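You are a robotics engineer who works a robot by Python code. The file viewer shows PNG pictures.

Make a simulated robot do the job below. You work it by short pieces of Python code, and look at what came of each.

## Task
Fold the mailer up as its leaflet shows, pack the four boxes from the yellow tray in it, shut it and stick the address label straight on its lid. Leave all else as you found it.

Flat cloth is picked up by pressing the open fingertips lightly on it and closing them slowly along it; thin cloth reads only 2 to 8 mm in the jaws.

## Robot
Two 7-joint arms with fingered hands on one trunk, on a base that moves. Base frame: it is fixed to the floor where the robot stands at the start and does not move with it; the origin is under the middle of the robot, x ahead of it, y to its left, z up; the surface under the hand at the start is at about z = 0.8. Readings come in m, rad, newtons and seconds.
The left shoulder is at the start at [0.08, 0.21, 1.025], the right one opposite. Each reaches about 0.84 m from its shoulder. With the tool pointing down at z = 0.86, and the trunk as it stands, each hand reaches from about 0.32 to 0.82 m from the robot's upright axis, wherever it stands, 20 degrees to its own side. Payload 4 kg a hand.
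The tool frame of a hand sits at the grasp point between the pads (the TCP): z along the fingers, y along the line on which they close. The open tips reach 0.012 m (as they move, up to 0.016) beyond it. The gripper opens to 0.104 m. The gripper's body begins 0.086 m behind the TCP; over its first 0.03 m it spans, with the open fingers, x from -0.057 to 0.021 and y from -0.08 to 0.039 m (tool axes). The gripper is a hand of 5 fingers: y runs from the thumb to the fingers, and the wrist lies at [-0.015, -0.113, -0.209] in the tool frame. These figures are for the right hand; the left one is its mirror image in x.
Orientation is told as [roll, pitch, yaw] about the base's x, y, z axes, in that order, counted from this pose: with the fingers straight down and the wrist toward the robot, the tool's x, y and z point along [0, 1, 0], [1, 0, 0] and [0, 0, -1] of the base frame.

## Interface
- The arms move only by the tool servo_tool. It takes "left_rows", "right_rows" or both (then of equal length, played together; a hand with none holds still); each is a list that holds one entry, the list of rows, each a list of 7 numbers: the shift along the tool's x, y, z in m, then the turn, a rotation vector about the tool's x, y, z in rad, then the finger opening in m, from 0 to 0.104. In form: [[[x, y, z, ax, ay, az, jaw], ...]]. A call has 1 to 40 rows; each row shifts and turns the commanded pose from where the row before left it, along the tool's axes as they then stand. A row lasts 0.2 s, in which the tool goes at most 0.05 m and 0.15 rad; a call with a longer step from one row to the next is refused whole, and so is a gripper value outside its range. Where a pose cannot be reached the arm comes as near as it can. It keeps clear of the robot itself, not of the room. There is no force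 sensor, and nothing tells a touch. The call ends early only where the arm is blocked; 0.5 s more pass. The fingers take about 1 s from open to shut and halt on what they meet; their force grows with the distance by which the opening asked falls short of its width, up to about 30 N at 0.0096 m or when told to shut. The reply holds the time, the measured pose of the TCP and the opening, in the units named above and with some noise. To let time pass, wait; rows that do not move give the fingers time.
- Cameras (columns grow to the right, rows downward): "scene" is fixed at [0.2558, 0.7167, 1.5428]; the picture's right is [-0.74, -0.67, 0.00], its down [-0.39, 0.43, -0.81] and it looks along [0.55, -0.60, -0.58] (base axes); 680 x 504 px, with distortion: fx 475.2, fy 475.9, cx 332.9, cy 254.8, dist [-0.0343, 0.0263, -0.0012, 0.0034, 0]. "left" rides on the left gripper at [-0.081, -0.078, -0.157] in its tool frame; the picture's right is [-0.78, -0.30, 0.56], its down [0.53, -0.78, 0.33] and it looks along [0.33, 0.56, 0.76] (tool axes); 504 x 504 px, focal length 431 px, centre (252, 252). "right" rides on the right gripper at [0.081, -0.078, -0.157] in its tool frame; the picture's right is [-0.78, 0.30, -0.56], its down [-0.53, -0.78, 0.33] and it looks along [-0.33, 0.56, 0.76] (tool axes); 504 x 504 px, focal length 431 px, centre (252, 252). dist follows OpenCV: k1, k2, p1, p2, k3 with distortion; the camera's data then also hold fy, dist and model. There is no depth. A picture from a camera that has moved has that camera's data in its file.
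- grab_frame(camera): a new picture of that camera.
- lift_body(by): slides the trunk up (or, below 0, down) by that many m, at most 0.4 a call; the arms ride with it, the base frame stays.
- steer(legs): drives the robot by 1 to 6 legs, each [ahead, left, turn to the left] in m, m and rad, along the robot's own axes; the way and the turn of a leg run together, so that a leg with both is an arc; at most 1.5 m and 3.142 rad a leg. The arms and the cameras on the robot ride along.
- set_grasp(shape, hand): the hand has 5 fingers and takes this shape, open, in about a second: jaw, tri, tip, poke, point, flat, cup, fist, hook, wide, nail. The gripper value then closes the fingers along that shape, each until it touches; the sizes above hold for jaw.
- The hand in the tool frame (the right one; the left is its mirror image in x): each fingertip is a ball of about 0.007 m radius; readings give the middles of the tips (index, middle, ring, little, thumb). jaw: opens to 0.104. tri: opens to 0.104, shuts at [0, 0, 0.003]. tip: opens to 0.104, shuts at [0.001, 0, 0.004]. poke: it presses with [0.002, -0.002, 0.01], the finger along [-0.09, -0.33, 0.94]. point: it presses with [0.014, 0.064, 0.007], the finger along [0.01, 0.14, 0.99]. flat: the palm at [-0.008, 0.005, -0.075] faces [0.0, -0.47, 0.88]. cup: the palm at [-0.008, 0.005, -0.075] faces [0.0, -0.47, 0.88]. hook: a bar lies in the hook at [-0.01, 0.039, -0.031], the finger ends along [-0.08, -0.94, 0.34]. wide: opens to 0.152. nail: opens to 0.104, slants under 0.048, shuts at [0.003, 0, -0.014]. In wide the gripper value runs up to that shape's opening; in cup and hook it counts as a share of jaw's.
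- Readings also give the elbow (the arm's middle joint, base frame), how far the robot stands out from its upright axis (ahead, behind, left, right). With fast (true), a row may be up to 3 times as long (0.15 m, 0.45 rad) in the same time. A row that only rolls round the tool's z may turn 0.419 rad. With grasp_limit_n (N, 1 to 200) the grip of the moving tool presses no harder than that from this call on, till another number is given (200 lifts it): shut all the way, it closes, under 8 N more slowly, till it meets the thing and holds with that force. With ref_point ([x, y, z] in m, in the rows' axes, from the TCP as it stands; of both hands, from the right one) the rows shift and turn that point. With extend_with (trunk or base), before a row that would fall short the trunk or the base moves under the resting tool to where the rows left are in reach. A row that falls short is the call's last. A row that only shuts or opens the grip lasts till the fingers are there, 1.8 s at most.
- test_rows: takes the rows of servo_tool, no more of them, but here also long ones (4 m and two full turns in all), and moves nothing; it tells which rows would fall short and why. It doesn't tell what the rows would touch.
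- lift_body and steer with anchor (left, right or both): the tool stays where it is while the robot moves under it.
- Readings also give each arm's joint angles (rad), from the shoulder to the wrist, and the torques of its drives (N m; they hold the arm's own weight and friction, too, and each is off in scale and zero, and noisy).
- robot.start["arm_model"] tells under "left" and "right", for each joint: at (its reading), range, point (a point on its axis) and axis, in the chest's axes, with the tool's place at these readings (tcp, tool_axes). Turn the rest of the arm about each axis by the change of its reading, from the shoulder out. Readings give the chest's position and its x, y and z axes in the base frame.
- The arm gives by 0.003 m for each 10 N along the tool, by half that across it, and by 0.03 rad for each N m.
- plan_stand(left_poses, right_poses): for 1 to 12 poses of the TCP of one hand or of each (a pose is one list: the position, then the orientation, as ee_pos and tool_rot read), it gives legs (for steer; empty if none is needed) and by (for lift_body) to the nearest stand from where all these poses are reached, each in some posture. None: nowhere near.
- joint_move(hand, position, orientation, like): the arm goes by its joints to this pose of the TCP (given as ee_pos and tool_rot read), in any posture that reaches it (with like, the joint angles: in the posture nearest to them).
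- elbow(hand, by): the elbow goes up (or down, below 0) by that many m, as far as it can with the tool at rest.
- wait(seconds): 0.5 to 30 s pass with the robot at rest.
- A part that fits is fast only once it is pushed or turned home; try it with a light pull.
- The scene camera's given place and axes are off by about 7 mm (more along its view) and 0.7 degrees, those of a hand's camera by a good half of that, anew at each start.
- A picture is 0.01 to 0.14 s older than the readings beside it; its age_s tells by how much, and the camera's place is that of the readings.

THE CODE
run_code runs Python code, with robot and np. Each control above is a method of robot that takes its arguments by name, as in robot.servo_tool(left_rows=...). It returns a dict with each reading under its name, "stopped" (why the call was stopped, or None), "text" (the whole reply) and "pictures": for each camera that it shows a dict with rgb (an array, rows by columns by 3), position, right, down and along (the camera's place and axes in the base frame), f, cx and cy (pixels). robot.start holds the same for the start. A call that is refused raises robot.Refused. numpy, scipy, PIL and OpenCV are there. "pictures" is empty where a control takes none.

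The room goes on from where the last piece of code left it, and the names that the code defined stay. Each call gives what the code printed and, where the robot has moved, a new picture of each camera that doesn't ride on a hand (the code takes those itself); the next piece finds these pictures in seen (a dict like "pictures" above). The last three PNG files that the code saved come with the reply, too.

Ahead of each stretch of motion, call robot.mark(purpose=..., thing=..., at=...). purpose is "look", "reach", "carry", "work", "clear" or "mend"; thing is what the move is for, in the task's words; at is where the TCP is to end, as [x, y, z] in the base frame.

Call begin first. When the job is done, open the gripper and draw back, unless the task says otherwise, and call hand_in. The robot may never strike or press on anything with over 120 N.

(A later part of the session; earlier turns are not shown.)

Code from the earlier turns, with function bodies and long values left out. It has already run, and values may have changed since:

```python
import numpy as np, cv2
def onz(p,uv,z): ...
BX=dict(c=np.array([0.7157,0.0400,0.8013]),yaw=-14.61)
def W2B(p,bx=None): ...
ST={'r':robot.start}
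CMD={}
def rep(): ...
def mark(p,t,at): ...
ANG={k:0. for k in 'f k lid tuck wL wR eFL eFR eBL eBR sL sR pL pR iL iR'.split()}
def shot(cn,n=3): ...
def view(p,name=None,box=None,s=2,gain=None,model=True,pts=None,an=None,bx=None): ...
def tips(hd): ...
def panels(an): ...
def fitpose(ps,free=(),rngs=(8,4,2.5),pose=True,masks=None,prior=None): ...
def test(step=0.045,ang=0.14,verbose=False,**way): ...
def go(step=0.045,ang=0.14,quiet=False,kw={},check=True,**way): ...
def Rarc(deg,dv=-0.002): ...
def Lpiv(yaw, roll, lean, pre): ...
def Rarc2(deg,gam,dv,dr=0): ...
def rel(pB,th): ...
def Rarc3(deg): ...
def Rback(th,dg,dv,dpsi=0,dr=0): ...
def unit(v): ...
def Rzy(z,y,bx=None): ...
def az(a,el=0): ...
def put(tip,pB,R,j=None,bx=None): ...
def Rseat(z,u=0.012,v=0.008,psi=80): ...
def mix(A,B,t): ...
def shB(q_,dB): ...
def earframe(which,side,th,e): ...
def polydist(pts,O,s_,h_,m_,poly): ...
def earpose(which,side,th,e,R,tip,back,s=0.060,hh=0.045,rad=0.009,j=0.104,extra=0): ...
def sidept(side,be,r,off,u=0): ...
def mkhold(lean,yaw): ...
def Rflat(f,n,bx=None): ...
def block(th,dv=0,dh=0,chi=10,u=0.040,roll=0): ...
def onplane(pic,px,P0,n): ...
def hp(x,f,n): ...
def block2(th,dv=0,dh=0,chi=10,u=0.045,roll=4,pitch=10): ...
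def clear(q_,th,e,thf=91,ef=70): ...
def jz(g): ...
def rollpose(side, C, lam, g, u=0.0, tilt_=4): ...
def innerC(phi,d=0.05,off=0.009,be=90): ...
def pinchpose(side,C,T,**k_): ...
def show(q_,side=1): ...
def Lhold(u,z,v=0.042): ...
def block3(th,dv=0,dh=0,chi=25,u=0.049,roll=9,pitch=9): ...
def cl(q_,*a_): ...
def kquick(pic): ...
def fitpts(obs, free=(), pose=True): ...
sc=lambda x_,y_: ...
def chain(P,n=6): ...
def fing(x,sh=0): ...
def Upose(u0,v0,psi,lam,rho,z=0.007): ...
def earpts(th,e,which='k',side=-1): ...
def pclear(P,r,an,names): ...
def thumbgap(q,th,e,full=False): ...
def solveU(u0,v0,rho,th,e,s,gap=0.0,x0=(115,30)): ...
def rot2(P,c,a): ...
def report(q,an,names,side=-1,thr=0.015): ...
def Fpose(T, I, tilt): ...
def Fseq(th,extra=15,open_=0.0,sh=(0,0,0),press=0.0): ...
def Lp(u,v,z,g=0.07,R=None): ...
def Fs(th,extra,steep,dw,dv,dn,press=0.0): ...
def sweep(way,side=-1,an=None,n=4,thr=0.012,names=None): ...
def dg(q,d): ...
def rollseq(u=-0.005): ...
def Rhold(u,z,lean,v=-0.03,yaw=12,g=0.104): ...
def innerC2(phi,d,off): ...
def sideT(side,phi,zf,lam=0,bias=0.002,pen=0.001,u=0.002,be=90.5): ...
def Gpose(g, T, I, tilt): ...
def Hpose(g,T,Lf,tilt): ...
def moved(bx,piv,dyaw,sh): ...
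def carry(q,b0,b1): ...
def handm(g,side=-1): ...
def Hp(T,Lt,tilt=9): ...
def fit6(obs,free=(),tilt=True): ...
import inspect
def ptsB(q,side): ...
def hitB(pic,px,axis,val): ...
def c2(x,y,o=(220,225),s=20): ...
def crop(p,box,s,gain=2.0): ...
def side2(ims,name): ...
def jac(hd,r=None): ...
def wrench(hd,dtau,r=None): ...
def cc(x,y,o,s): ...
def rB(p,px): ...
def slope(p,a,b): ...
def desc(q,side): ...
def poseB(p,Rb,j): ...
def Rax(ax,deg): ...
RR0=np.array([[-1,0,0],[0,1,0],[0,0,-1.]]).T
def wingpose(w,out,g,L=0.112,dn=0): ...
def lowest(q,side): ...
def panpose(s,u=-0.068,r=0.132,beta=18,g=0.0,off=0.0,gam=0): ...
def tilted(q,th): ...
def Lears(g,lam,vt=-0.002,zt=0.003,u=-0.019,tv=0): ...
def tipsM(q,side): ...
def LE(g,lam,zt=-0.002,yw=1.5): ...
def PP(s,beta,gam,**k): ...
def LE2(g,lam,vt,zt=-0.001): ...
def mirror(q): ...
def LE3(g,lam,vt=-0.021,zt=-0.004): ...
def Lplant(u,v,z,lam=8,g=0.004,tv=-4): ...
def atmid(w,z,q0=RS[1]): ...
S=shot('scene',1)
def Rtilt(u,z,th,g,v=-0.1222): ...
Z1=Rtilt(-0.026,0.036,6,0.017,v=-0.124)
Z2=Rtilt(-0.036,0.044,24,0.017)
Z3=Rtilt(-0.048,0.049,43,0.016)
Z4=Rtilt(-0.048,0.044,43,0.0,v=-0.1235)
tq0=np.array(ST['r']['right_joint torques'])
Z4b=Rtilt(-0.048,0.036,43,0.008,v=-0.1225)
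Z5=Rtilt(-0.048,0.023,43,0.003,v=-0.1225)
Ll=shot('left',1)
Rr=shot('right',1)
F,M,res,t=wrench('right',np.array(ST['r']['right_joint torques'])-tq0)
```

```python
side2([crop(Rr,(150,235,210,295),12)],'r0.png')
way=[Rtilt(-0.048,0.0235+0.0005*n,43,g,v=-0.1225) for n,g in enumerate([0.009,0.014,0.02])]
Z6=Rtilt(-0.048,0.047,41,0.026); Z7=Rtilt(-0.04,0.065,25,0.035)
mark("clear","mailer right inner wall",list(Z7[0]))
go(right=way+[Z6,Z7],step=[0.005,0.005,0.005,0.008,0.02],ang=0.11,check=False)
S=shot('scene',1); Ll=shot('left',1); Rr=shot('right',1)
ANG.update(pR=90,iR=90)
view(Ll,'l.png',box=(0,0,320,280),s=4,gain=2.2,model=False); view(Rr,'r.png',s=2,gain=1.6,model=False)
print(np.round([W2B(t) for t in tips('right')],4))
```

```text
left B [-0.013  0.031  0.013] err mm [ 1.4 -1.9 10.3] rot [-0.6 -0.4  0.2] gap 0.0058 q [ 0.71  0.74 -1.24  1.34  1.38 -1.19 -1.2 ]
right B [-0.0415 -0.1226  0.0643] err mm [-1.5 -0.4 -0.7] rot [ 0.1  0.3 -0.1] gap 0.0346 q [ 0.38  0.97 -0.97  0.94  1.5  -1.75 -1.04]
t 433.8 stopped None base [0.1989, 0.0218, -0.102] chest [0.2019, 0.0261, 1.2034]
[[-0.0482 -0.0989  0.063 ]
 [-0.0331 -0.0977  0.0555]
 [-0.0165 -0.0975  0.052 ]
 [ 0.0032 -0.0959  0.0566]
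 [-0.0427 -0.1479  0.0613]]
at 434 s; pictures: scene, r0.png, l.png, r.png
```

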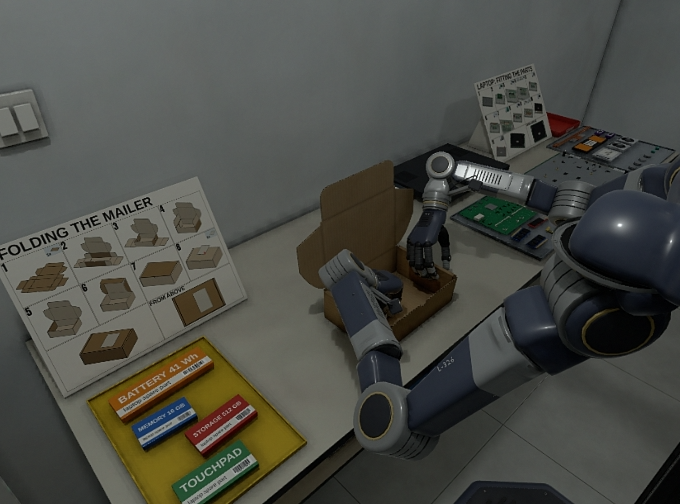

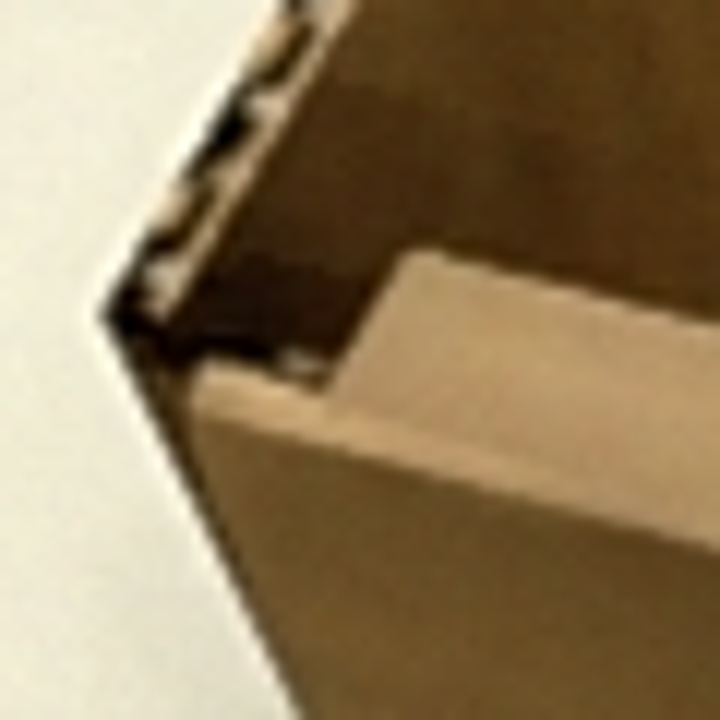

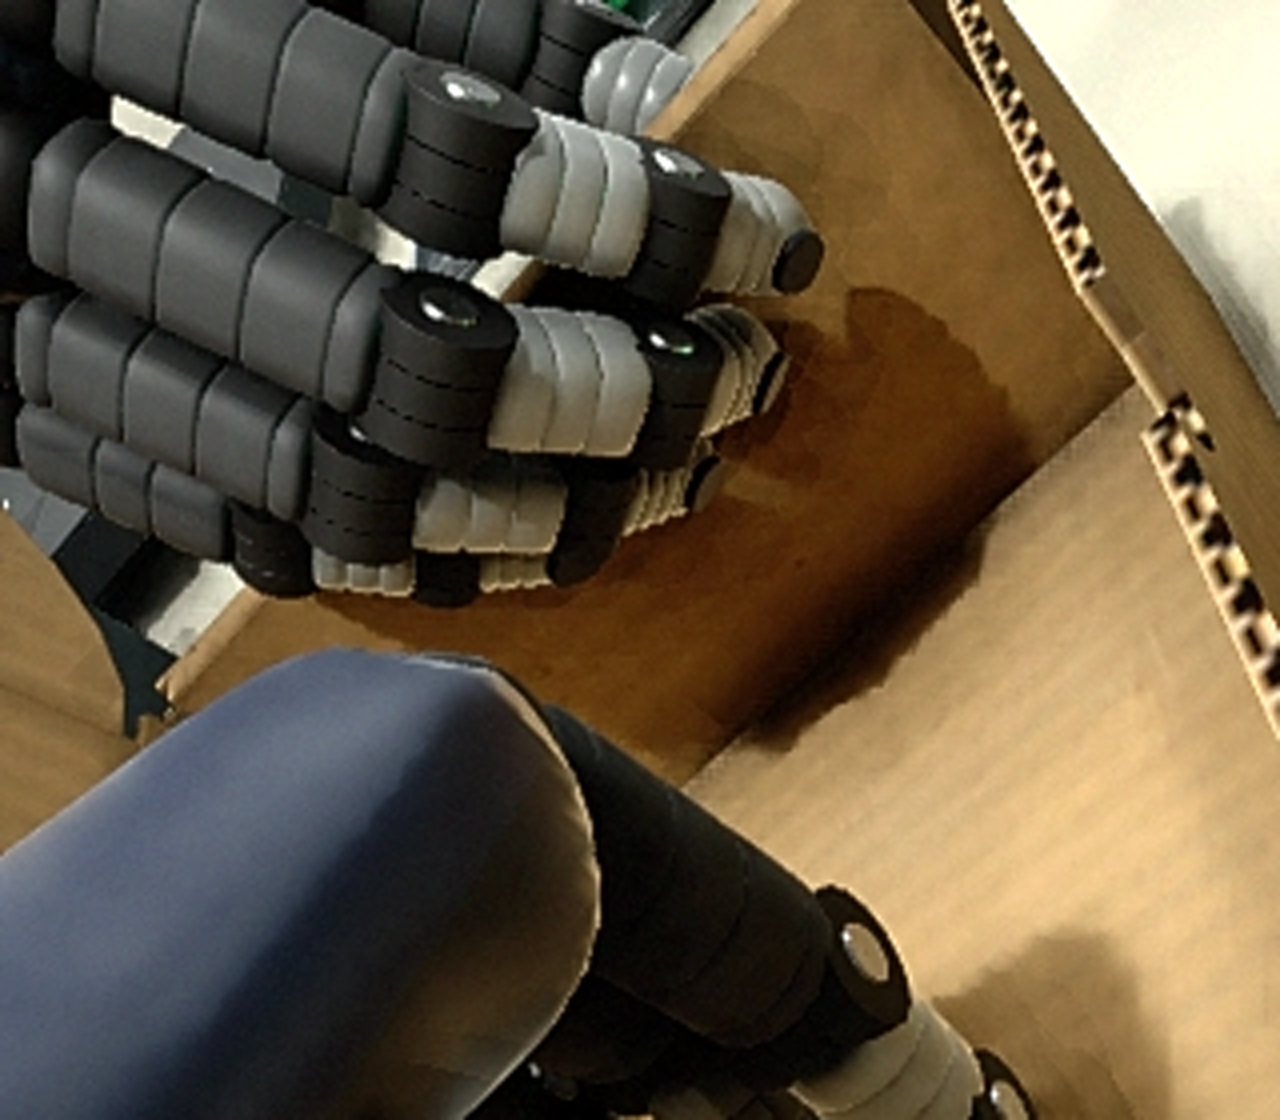

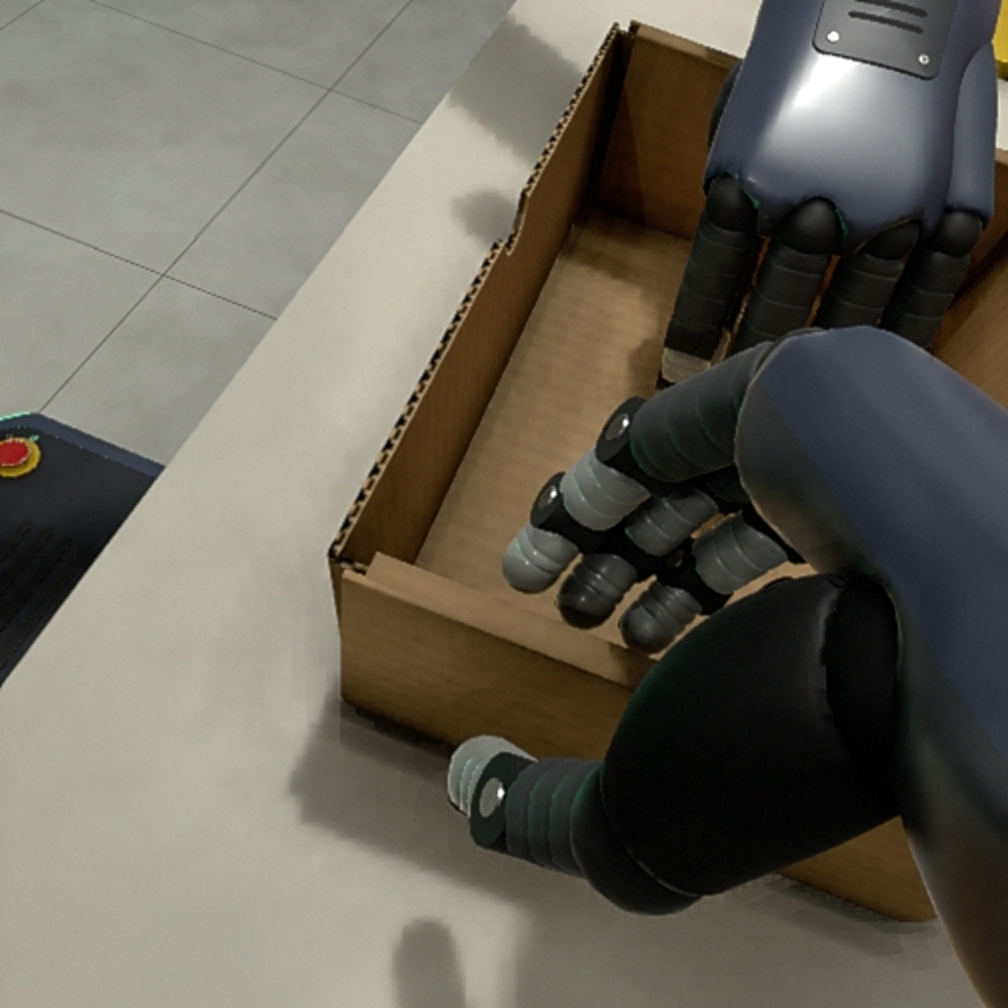

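```python
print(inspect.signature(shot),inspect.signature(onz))
S=shot('scene',4)
view(S,'a.png',box=(80,330,230,450),s=9,gain=1.5,model=False)
view(S,'b.png',box=(160,385,310,504),s=9,gain=1.5,model=False)
```

```text
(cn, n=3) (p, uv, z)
at 434 s; pictures: a.png, b.png
```

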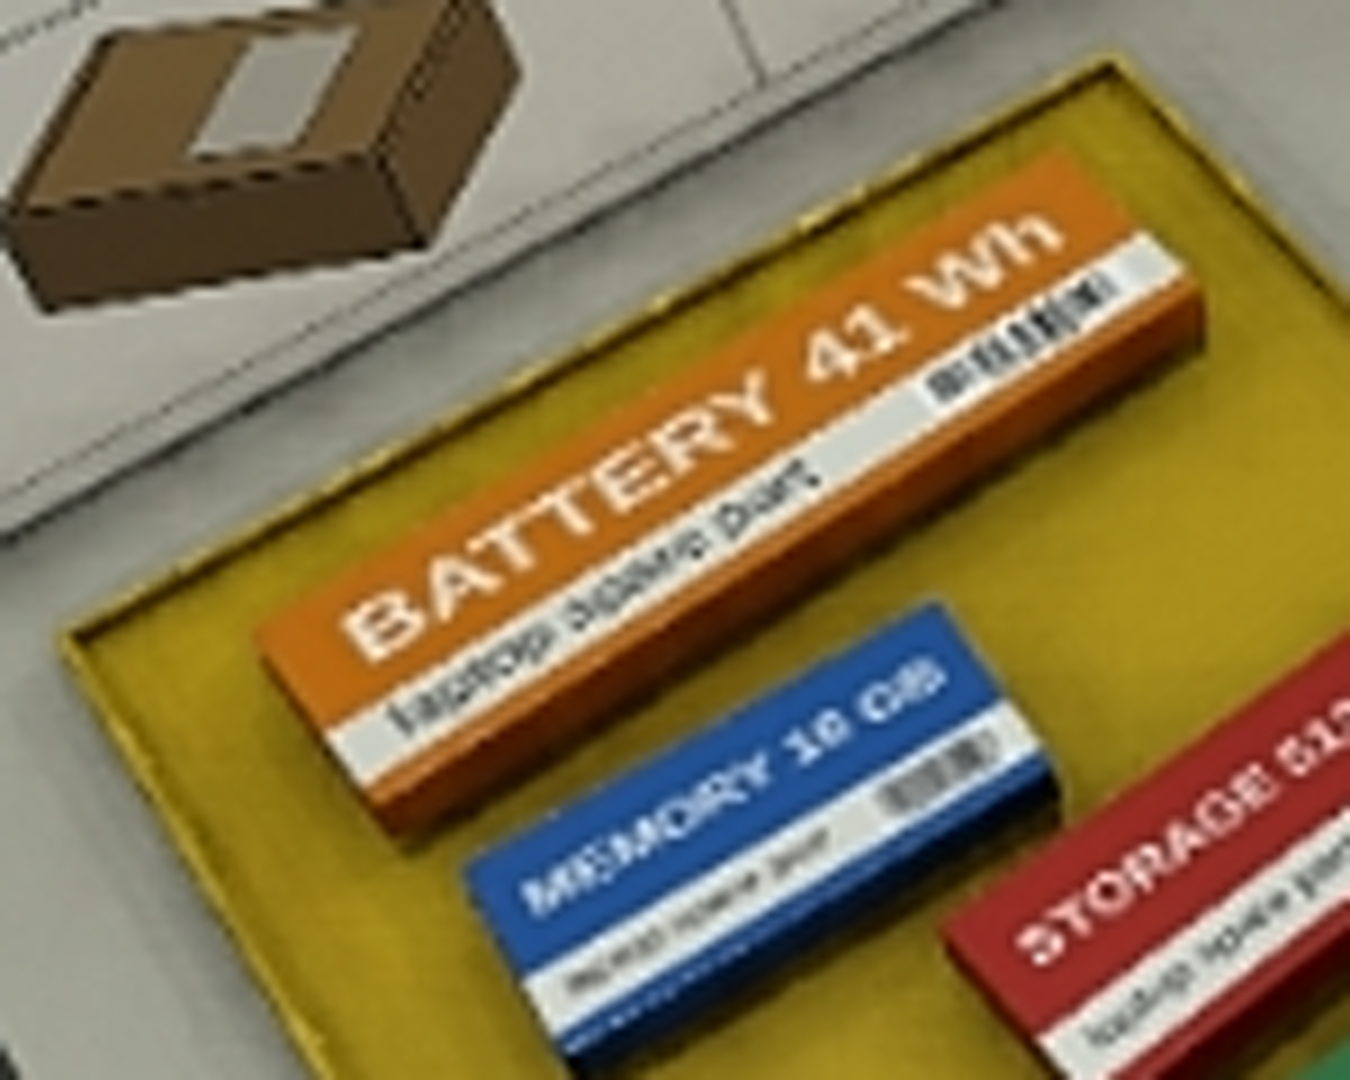

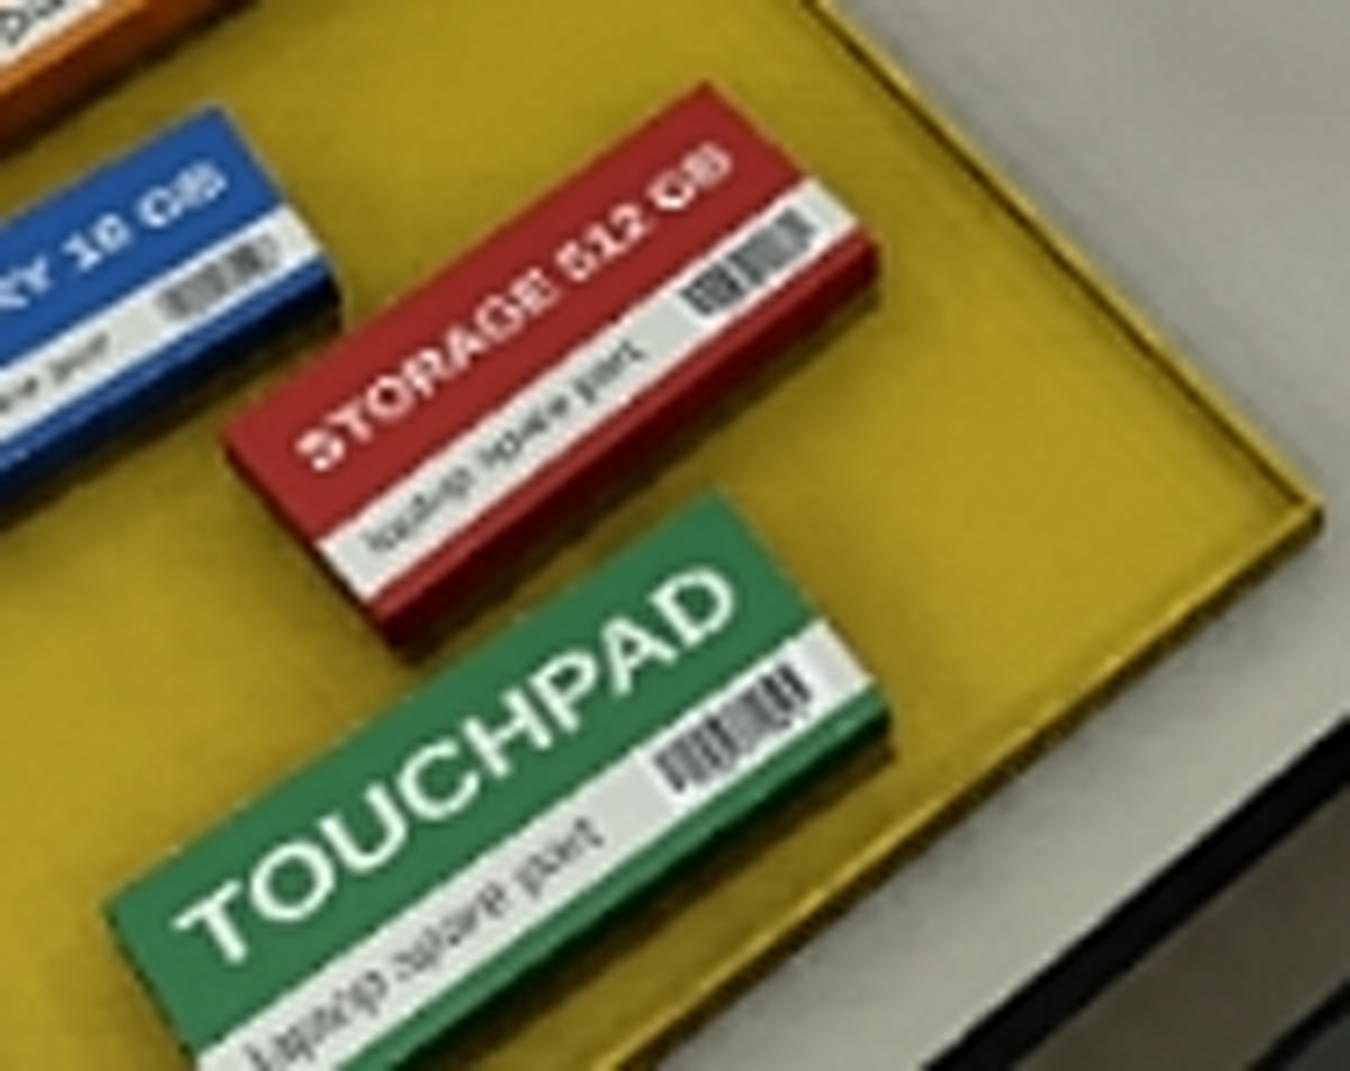

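```python
import inspect
S=shot('scene',3); Ll=shot('left',3); Rr=shot('right',3)
print(BX,ANG)
print(CMD)
rep()
from PIL import Image
Image.fromarray(S['rgb'].astype(np.uint8)).resize((1360,1008),Image.LANCZOS).save('s.png')
Image.fromarray(Ll['rgb'].astype(np.uint8)).resize((1008,1008),Image.LANCZOS).save('l.png')
Image.fromarray(Rr['rgb'].astype(np.uint8)).resize((1008,1008),Image.LANCZOS).save('r.png')
```

```text
{'c': array([0.7043, 0.0077, 0.8022]), 'yaw': np.float64(-3.052647597196592)} {'f': np.float64(85.76199740079817), 'k': np.float64(86.61293899440776), 'lid': np.float64(-2.7034889040563104), 'tuck': np.float64(-0.6263811292034808), 'wL': np.float64(-0.39483250526507435), 'wR': 4, 'eFL': 90, 'eFR': 89, 'eBL': 90, 'eBR': 89, 'sL': 90, 'sR': 90, 'pL': 90, 'pR': 90, 'iL': 90, 'iR': 90}
{'left': [array([0.6916, 0.0413, 0.8049]), array([[ 0.9967, -0.0517,  0.0624],
       [-0.0424, -0.9889, -0.1423],
       [ 0.0691,  0.1392, -0.9879]]), 0.004], 'right': [array([ 0.6578, -0.1122,  0.8672]), array([[-0.905 ,  0.0533, -0.422 ],
       [ 0.0483,  0.9986,  0.0225],
       [ 0.4226,  0.    , -0.9063]]), 0.035]}
left B [-0.013  0.031  0.013] err mm [ 1.4 -1.9 10.3] rot [-0.6 -0.4  0.2] gap 0.0058 q [ 0.71  0.74 -1.24  1.34  1.38 -1.19 -1.2 ]
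right B [-0.0415 -0.1226  0.0643] err mm [-1.5 -0.4 -0.7] rot [ 0.1  0.3 -0.1] gap 0.0346 q [ 0.38  0.97 -0.97  0.94  1.5  -1.75 -1.04]
t 433.8 stopped None base [0.1989, 0.0218, -0.102] chest [0.2019, 0.0261, 1.2034]
at 434 s; pictures: s.png, l.png, r.png
```

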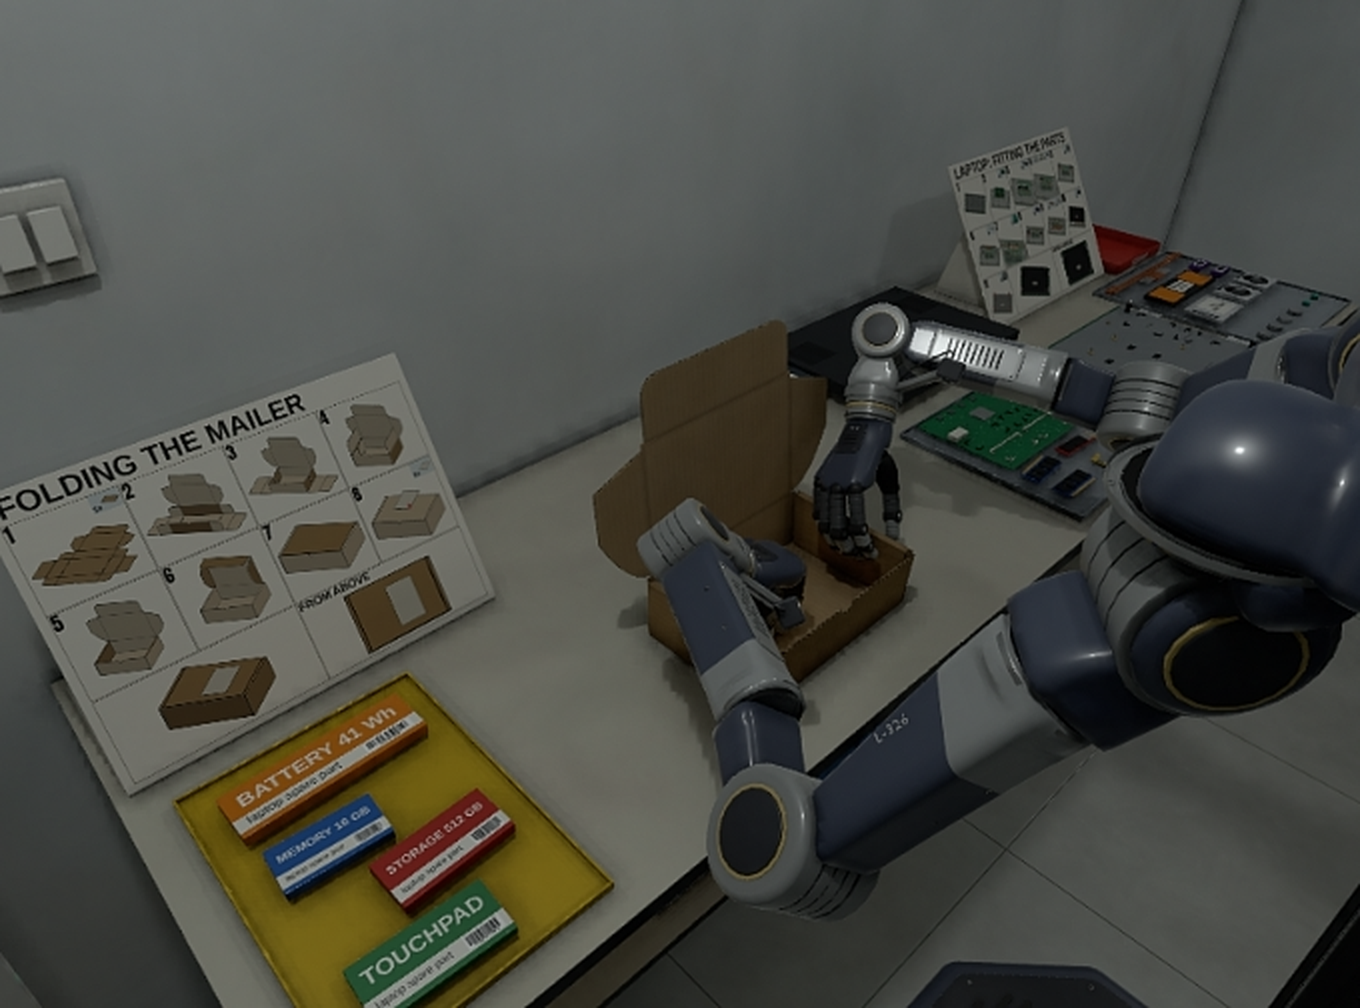

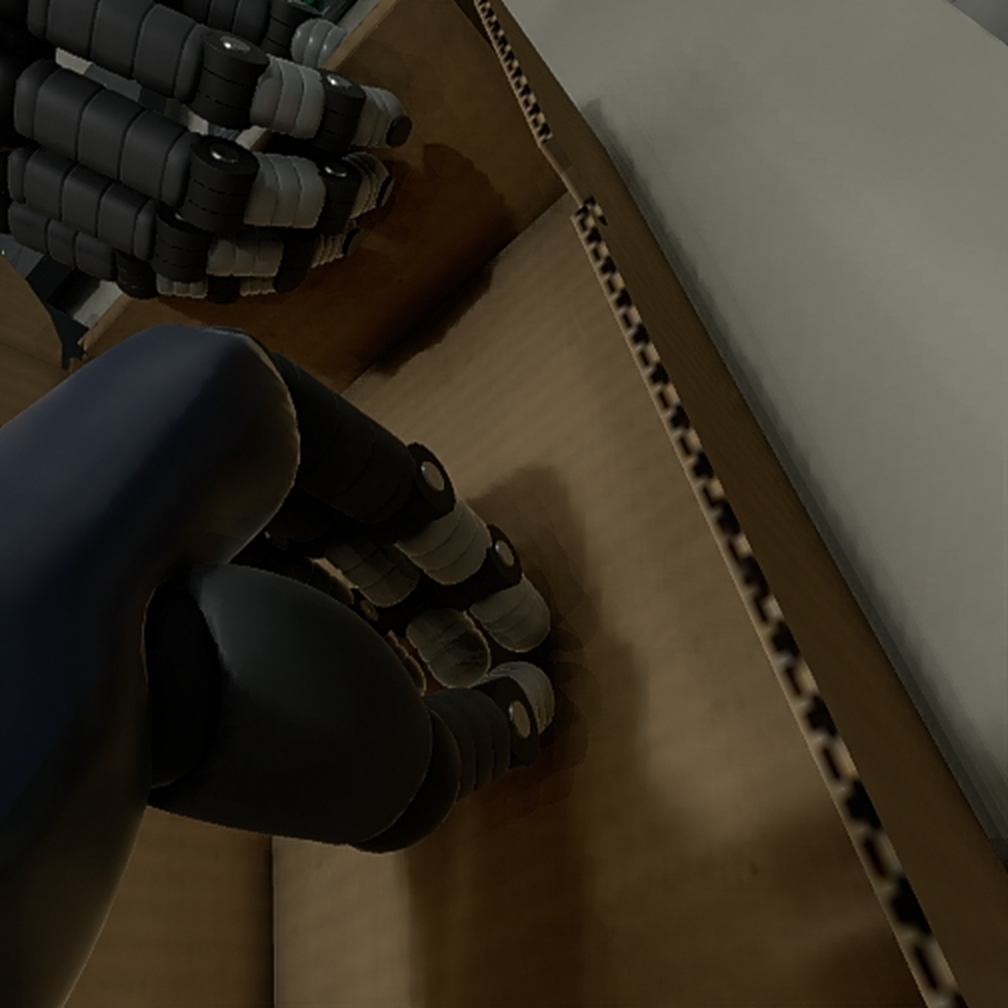

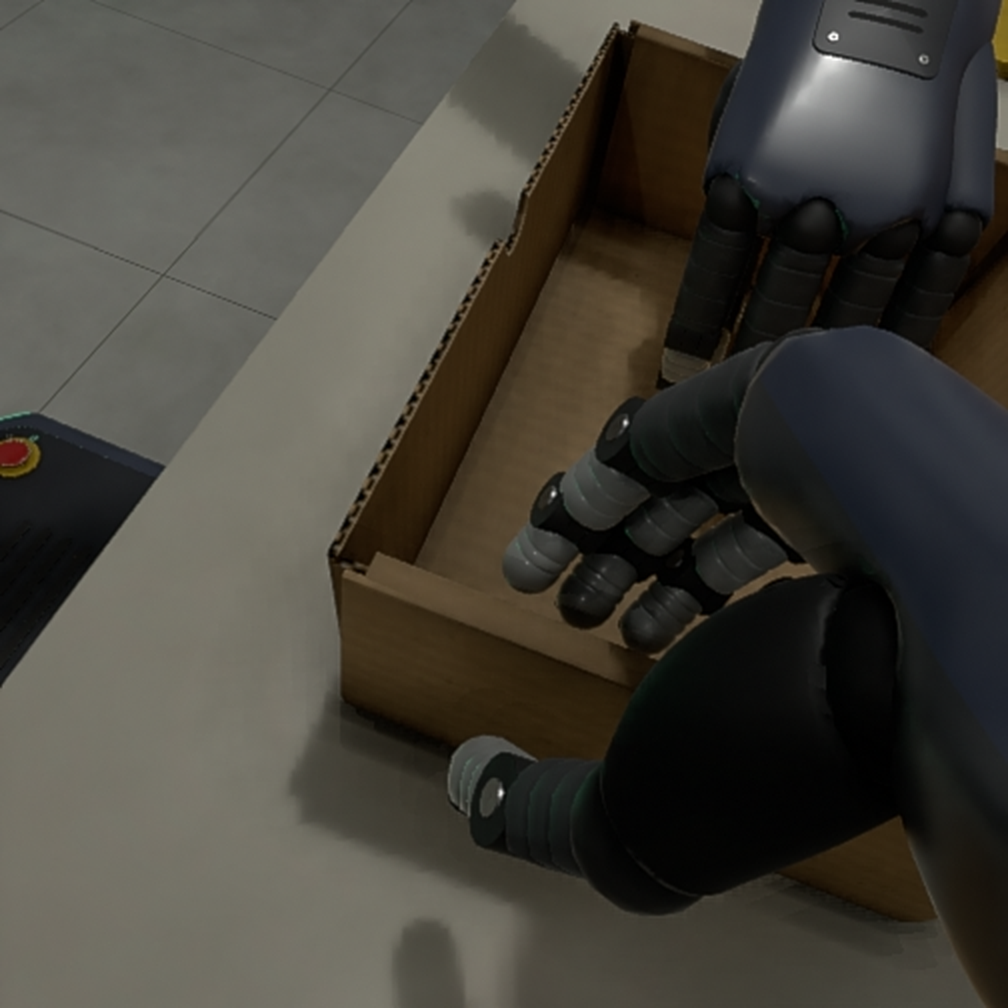

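```python
S=shot('scene',8)
def sv(p,box,s,name,gain=1.8):
    im=np.clip(p['rgb'].astype(float)*gain,0,255).astype(np.uint8)
    Image.fromarray(im).crop(box).resize((int((box[2]-box[0])*s),int((box[3]-box[1])*s)),Image.LANCZOS).save(name)
sv(S,(0,170,260,410),5,'a.png',1.7)
sv(S,(80,330,320,504),6,'b.png',1.8)
A=(80,330);Bo=(160,385)
zt=0.8005+0.003
for nm,o,pts,h in [('bat',A,[(255,640),(1060,145),(1203,285),(385,812)],0.03),('mem',A,[(465,870),(935,597),(1055,768),(572,1060)],0.02),('sto',Bo,[(220,435),(708,82),(878,245),(385,622)],0.02),('tp',Bo,[(105,905),(713,487),(888,708)],0.015)]:
    P=np.array([onz(S,cc(x,y,o,9),zt+h) for x,y in pts])
    print(nm,P.round(4).tolist(),[round(float(np.linalg.norm(P[i]-P[(i+1)%len(P)])),4) for i in range(len(P))])
def hgt(o,top_,bot):
    b=onz(S,cc(*bot,o,9),zt)
    best=min(np.arange(0.005,0.06,0.0005),key=lambda h:np.linalg.norm(onz(S,cc(*top_,o,9),zt+h)[:2]-b[:2]))
    return best,np.linalg.norm(onz(S,cc(*top_,o,9),zt+best)[:2]-b[:2])
print(hgt(A,(1203,285),(1205,345)),hgt(A,(385,812),(400,845)),hgt(A,(1055,768),(1060,820)),hgt(Bo,(878,245),(878,295)),hgt(Bo,(385,622),(405,662)),hgt(Bo,(888,708),(890,755)))
print(onz(S,cc(60,637,A,9),0.815),onz(S,cc(1112,57,A,9),0.815),onz(S,cc(1322,505,Bo,9),0.815))
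```

```text
bat [[0.9119, 0.5776, 0.8335], [0.9043, 0.3895, 0.8335], [0.847, 0.3931, 0.8335], [0.8558, 0.5803, 0.8335]] [0.1883, 0.0574, 0.1874, 0.0562]
mem [[0.8408, 0.5746, 0.8235], [0.8281, 0.4766, 0.8235], [0.7759, 0.4844, 0.8235], [0.7894, 0.5821, 0.8235]] [0.0989, 0.0528, 0.0987, 0.052]
sto [[0.7621, 0.5205, 0.8235], [0.7575, 0.4056, 0.8235], [0.7019, 0.4084, 0.8235], [0.7071, 0.5226, 0.8235]] [0.115, 0.0557, 0.1144, 0.0551]
tp [[0.7021, 0.5863, 0.8185], [0.6873, 0.4629, 0.8185], [0.6291, 0.4705, 0.8185]] [0.1242, 0.0587, 0.1369]
(np.float64(0.01849999999999999), np.float64(0.0022672499641672897)) (np.float64(0.010999999999999996), np.float64(0.00019488557031342244)) (np.float64(0.01599999999999999), np.float64(0.0016622760396481592)) (np.float64(0.01599999999999999), np.float64(0.0014540358417194407)) (np.float64(0.013999999999999992), np.float64(0.0014628861201820193)) (np.float64(0.014999999999999993), np.float64(0.001007019519365508))
[0.9594 0.6009 0.815 ] [0.9356 0.3561 0.815 ] [0.6012 0.3871 0.815 ]
at 434 s; pictures: a.png, b.png
```

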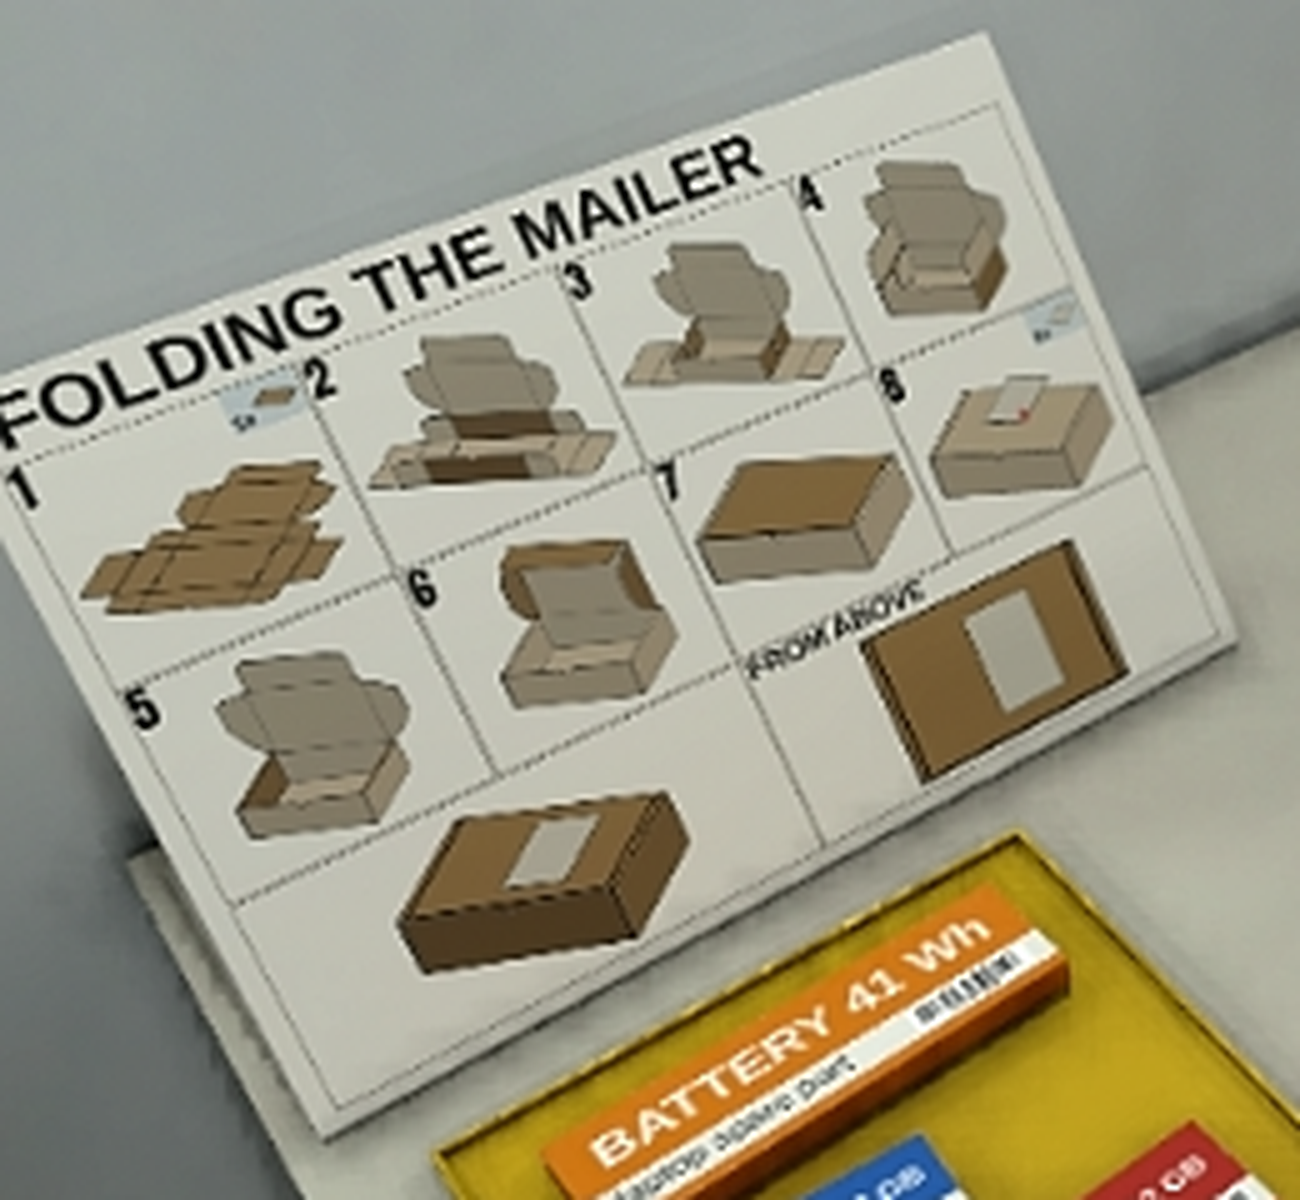

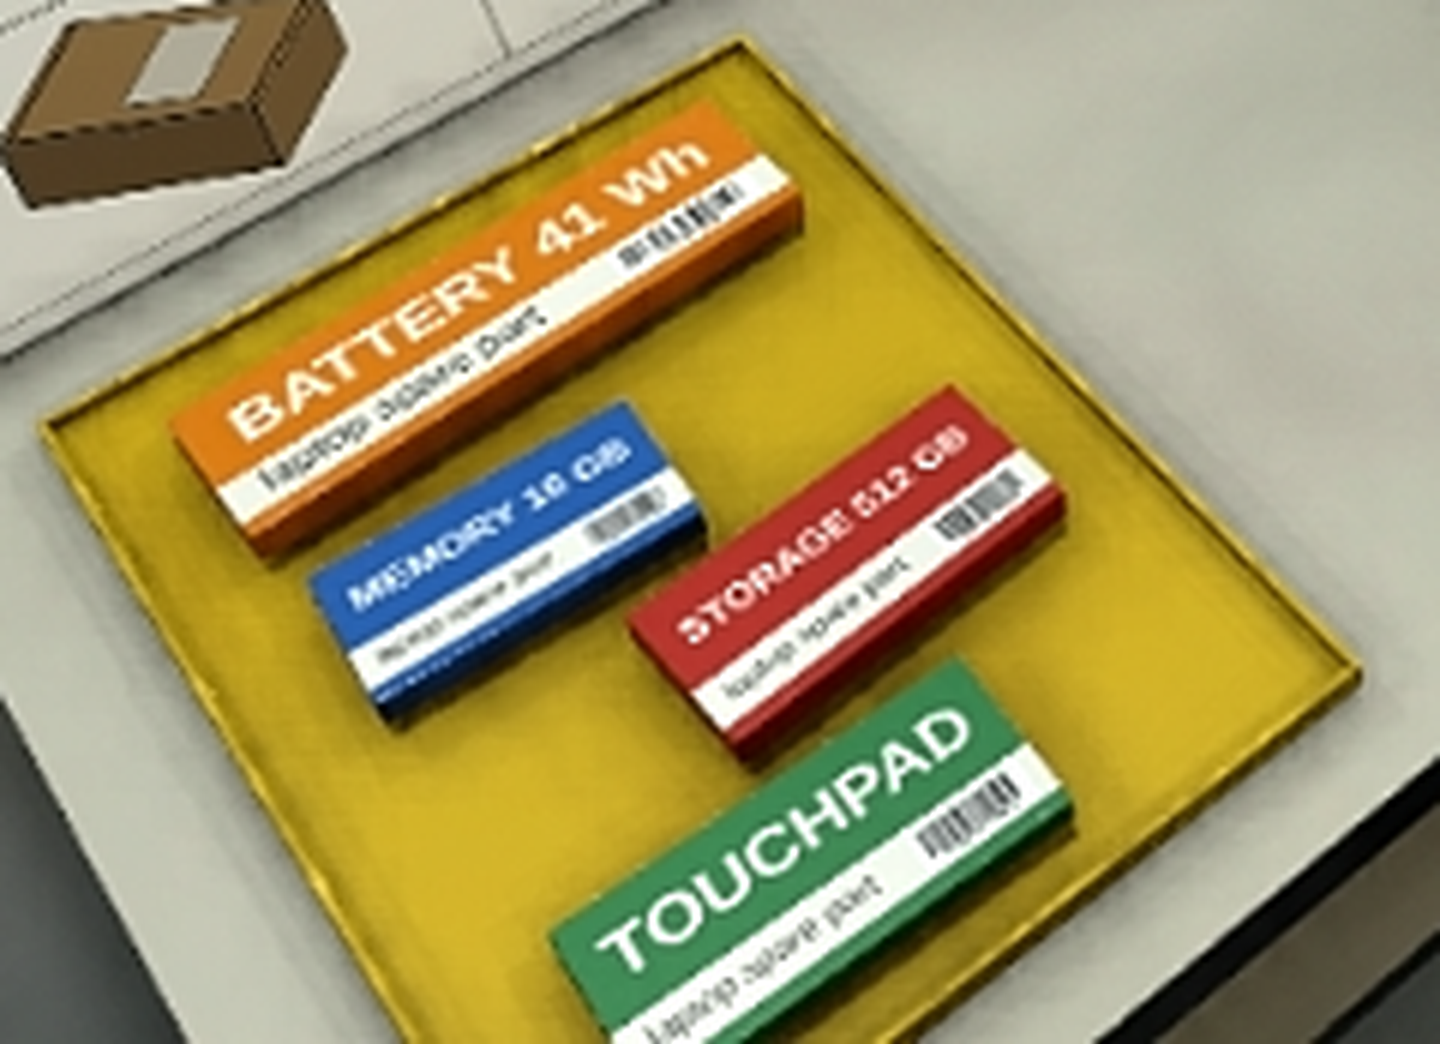

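```python
R0=np.array([[0,1,0],[1,0,0],[0,0,-1.]])
def Rw(yaw,lam=0,roll=0):
    # fingers down, yaw about z; lam>0 leans the fingertips forward (tool +y side)
    return Rax((0,0,1),yaw)@Rax((1,0,0),roll)@Rax((0,1,0),-lam)@R0
print(Rw(0,6).round(3))
r=ST['r']; print([k for k in r.keys()])
for k in r:
    if 'out' in k or 'extent' in k or 'stand' in k: print(k,r[k])
for nm,o,pts,h in [('bat',A,[(255,640),(1060,145),(1203,285),(385,812)],0.018),('mem',A,[(465,870),(935,597),(1055,768),(572,1060)],0.016),('sto',Bo,[(220,435),(708,82),(878,245),(385,622)],0.016),('tp',Bo,[(105,905),(713,487),(888,708)],0.015)]:
    P=np.array([onz(S,cc(x,y,o,9),zt+h) for x,y in pts])
    c=(P[0]+P[2])/2; d=P[0]-P[1]
    print(nm,c.round(4),'yaw',np.degrees(np.arctan2(-d[0],d[1])).round(1),[round(float(np.linalg.norm(P[i]-P[(i+1)%len(P)])),4) for i in range(2)])
hm=handm(0.075,1)
print(type(hm),len(hm)); 
try:
    for h in hm: print(np.round(h,4) if not isinstance(h,(str,list,tuple,dict)) else h)
except Exception as e: print(e)
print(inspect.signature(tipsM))
print(tips('left'))
```

```text
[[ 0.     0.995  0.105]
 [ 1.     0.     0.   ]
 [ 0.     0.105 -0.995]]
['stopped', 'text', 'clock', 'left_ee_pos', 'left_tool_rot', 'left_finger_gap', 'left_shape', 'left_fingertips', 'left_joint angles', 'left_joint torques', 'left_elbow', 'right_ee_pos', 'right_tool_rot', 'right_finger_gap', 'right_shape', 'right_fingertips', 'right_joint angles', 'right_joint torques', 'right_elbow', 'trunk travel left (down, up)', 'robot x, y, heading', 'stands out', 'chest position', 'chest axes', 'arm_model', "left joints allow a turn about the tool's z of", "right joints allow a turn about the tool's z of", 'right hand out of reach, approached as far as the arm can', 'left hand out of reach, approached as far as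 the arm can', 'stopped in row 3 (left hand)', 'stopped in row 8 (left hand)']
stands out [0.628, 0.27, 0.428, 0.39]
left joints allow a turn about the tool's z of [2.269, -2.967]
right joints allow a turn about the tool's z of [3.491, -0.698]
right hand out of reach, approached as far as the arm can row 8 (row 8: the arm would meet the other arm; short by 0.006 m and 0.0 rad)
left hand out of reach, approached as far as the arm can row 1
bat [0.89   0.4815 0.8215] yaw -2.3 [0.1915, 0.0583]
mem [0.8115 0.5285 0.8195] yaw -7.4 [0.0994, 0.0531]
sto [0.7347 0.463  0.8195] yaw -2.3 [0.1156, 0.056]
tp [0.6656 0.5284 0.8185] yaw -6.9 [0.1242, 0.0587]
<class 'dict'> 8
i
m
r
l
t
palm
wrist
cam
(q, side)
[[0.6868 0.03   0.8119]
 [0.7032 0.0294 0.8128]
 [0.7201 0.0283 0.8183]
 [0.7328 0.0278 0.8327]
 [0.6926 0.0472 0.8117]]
at 434 s; pictures: none, as the robot has not moved
```

```python
for k,v in handm(0.075,1).items(): print(k,np.round(np.array(v),4).tolist())
def PW(p,yaw,lam,j,roll=0): return (np.array(p,float),Rw(yaw,lam,roll),j)
q0=tuple(CMD['left'])
up=(q0[0]+np.array([0,0.0,0.115]),q0[1],0.004)
for lam in (0,6,12):
    way=[up,PW((0.69,0.25,0.93),-50,lam/2,0.04),PW((0.865,0.46,0.90),-2.3,lam,0.078),PW((0.89,0.4815,0.817),-2.3,lam,0.078)]
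    print(lam); test(left=way,verbose=True)
    print('lowest',lowest(way[-1],1))
```

```text
i [[-0.006, 0.0445, 0.0066, 0.007], [-0.006, 0.0458, 0.0023, 0.0072], [-0.006, 0.0471, -0.002, 0.0075], [-0.006, 0.0484, -0.0063, 0.0078], [-0.006, 0.0497, -0.0106, 0.008], [-0.006, 0.0499, -0.0163, 0.0082], [-0.006, 0.0502, -0.0219, 0.0085], [-0.006, 0.0504, -0.0275, 0.0087], [-0.006, 0.0507, -0.0332, 0.009], [-0.006, 0.0453, -0.0439, 0.0098], [-0.006, 0.0399, -0.0546, 0.0105], [-0.006, 0.0344, -0.0653, 0.0112], [-0.006, 0.029, -0.076, 0.012]]
m [[0.011, 0.0445, 0.0076, 0.007], [0.011, 0.0458, 0.0032, 0.0072], [0.011, 0.0471, -0.0011, 0.0075], [0.011, 0.0484, -0.0055, 0.0078], [0.011, 0.0497, -0.0099, 0.008], [0.011, 0.0499, -0.0155, 0.0082], [0.011, 0.0502, -0.0212, 0.0085], [0.011, 0.0504, -0.0269, 0.0087], [0.011, 0.0507, -0.0326, 0.009], [0.011, 0.0453, -0.0434, 0.0098], [0.011, 0.0398, -0.0543, 0.0105], [0.011, 0.0344, -0.0651, 0.0112], [0.011, 0.029, -0.076, 0.012]]
r [[0.028, 0.0445, 0.0036, 0.007], [0.028, 0.0458, -0.0006, 0.0072], [0.028, 0.047, -0.0047, 0.0075], [0.028, 0.0483, -0.0089, 0.0078], [0.028, 0.0496, -0.013, 0.008], [0.028, 0.0498, -0.0185, 0.0082], [0.028, 0.0501, -0.024, 0.0085], [0.028, 0.0503, -0.0295, 0.0087], [0.028, 0.0506, -0.0349, 0.009], [0.028, 0.0452, -0.0457, 0.0098], [0.028, 0.0398, -0.0565, 0.0105], [0.028, 0.0344, -0.0672, 0.0112], [0.028, 0.029, -0.078, 0.012]]
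l [[0.043, 0.0425, -0.0144, 0.007], [0.043, 0.0439, -0.0176, 0.0072], [0.043, 0.0453, -0.0208, 0.0075], [0.043, 0.0466, -0.024, 0.0078], [0.043, 0.048, -0.0271, 0.008], [0.043, 0.0484, -0.0317, 0.0082], [0.043, 0.0488, -0.0362, 0.0085], [0.043, 0.0492, -0.0407, 0.0087], [0.043, 0.0496, -0.0453, 0.009], [0.043, 0.0444, -0.055, 0.0098], [0.043, 0.0393, -0.0646, 0.0105], [0.043, 0.0341, -0.0743, 0.0112], [0.043, 0.029, -0.084, 0.012]]
t [[-0.0, -0.0455, 0.0056, 0.007], [-0.0008, -0.0434, -0.0005, 0.0075], [-0.0015, -0.0413, -0.0065, 0.008], [-0.0023, -0.0392, -0.0125, 0.0085], [-0.003, -0.0371, -0.0186, 0.009], [-0.0035, -0.0359, -0.027, 0.0098], [-0.004, -0.0347, -0.0354, 0.0105], [-0.0045, -0.0335, -0.0438, 0.0112], [-0.005, -0.0323, -0.0523, 0.012], [-0.005, -0.0306, -0.0577, 0.0132], [-0.005, -0.029, -0.0631, 0.0145], [-0.005, -0.0273, -0.0685, 0.0158], [-0.005, -0.0256, -0.074, 0.017]]
palm [[-0.006, 0.02, -0.082, 0.014], [-0.005, 0.01, -0.0872, 0.015], [-0.0039, 0.0, -0.0925, 0.016], [-0.0028, -0.01, -0.0978, 0.017], [-0.0018, -0.02, -0.103, 0.018], [-0.0001, -0.0275, -0.1098, 0.019], [0.0016, -0.035, -0.1165, 0.02], [0.0033, -0.0425, -0.1232, 0.021], [0.005, -0.05, -0.13, 0.022], [0.018, 0.02, -0.082, 0.014], [0.0178, 0.01, -0.0872, 0.015], [0.0177, 0.0, -0.0925, 0.016], [0.0176, -0.01, -0.0978, 0.017], [0.0174, -0.02, -0.103, 0.018], [0.0173, -0.0275, -0.1098, 0.019], [0.0172, -0.035, -0.1165, 0.02], [0.0171, -0.0425, -0.1232, 0.021], [0.017, -0.05, -0.13, 0.022], [0.042, 0.02, -0.082, 0.014], [0.0407, 0.01, -0.0872, 0.015], [0.0393, 0.0, -0.0925, 0.016], [0.038, -0.01, -0.0978, 0.017], [0.0366, -0.02, -0.103, 0.018], [0.0347, -0.0275, -0.1098, 0.019], [0.0328, -0.035, -0.1165, 0.02], [0.0309, -0.0425, -0.1232, 0.021], [0.029, -0.05, -0.13, 0.022]]
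wrist [[0.015, -0.06, -0.14, 0.028], [0.015, -0.0732, -0.1572, 0.0315], [0.015, -0.0865, -0.1745, 0.035], [0.015, -0.0998, -0.1918, 0.0385], [0.015, -0.113, -0.209, 0.042]]
cam [[-0.081, -0.078, -0.157, 0.025], [-0.05, -0.075, -0.155, 0.015]]
0
18 rows: every row is in reach
lowest {'i': 3, 'm': 2, 'r': 6, 'l': 24, 't': 4, 'palm': 84, 'wrist': 128, 'cam': 148}
6
18 rows: every row is in reach
lowest {'i': 8, 'm': 7, 'r': 11, 'l': 29, 't': -1, 'palm': 86, 'wrist': 121, 'cam': 139}
12
18 rows: every row is in reach
lowest {'i': 13, 'm': 12, 'r': 16, 'l': 33, 't': -5, 'palm': 87, 'wrist': 113, 'cam': 129}
at 434 s; pictures: scene
```

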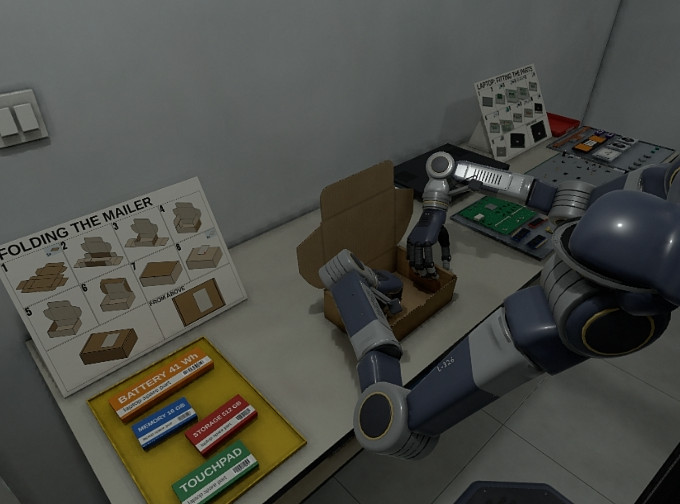

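```python
qL=tuple(CMD['left']); qR=tuple(CMD['right'])
L1=(qL[0]+np.array([0,0.0,0.045]),qL[1],0.004)
L2=(qL[0]+np.array([-0.01,0.02,0.12]),Rax((0,0,1),8)@qL[1],0.02)
L3=PW((0.70,0.27,0.935),-45,0,0.05)
L4=PW((0.83,0.43,0.92),-10,0,0.076)
L5=PW((0.882,0.478,0.875),-2.3,0,0.076)
R1=(qR[0]+np.array([0,0,0.02]),qR[1],0.035)
R2=(qR[0]+np.array([-0.002,-0.025,0.06]),qR[1],0.035)
R3=(qR[0]+np.array([-0.004,-0.06,0.07]),qR[1],0.035)
print(sweep([qL,L1,L2,L3,L4,L5],1,thr=0.02))
print(sweep([qR,R1,R2,R3],-1,thr=0.012))
test(left=[L1,L2,L3,L4,L5],right=[R1,R2,R3,None,None],verbose=True)
pn=panels(ANG)
for k in ['lid','wL','wR','tuck']:
    print(k,[np.round(x,4).tolist() for x in pn[k]])
```

```text
0 0.25 i[tab:6] m[tab:6] r[tab:11] t[tab:4]
0 0.5 i[tab:17] m[tab:17] t[tab:16]
None
1 0.25 m[iR:10@0] r[iR:9@0]
1 0.5 r[iR:9@0]
None
16 rows: every row is in reach
lid [[0.0862, -0.1145, 0.0756], [0.103, -0.1145, 0.2331], [0.103, 0.1145, 0.2331], [0.0862, 0.1145, 0.0756]]
wL [[0.0864, 0.1145, 0.077], [0.0869, 0.1313, 0.081], [0.0883, 0.1471, 0.0927], [0.0907, 0.1648, 0.1143], [0.0939, 0.1806, 0.1437], [0.1003, 0.1806, 0.2036], [0.1023, 0.1145, 0.2262]]
wR [[0.0864, -0.1145, 0.077], [0.0856, -0.1312, 0.0811], [0.0858, -0.147, 0.093], [0.0868, -0.1647, 0.1147], [0.0889, -0.1805, 0.1443], [0.0953, -0.1805, 0.2041], [0.1023, -0.1145, 0.2262]]
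tuck [[0.103, -0.1105, 0.2331], [0.1088, -0.1105, 0.2821], [0.1104, -0.1046, 0.2958], [0.1111, -0.0908, 0.3017], [0.1111, 0.0908, 0.3017], [0.1104, 0.1046, 0.2958], [0.1088, 0.1105, 0.2821], [0.103, 0.1105, 0.2331]]
at 434 s; pictures: scene
```

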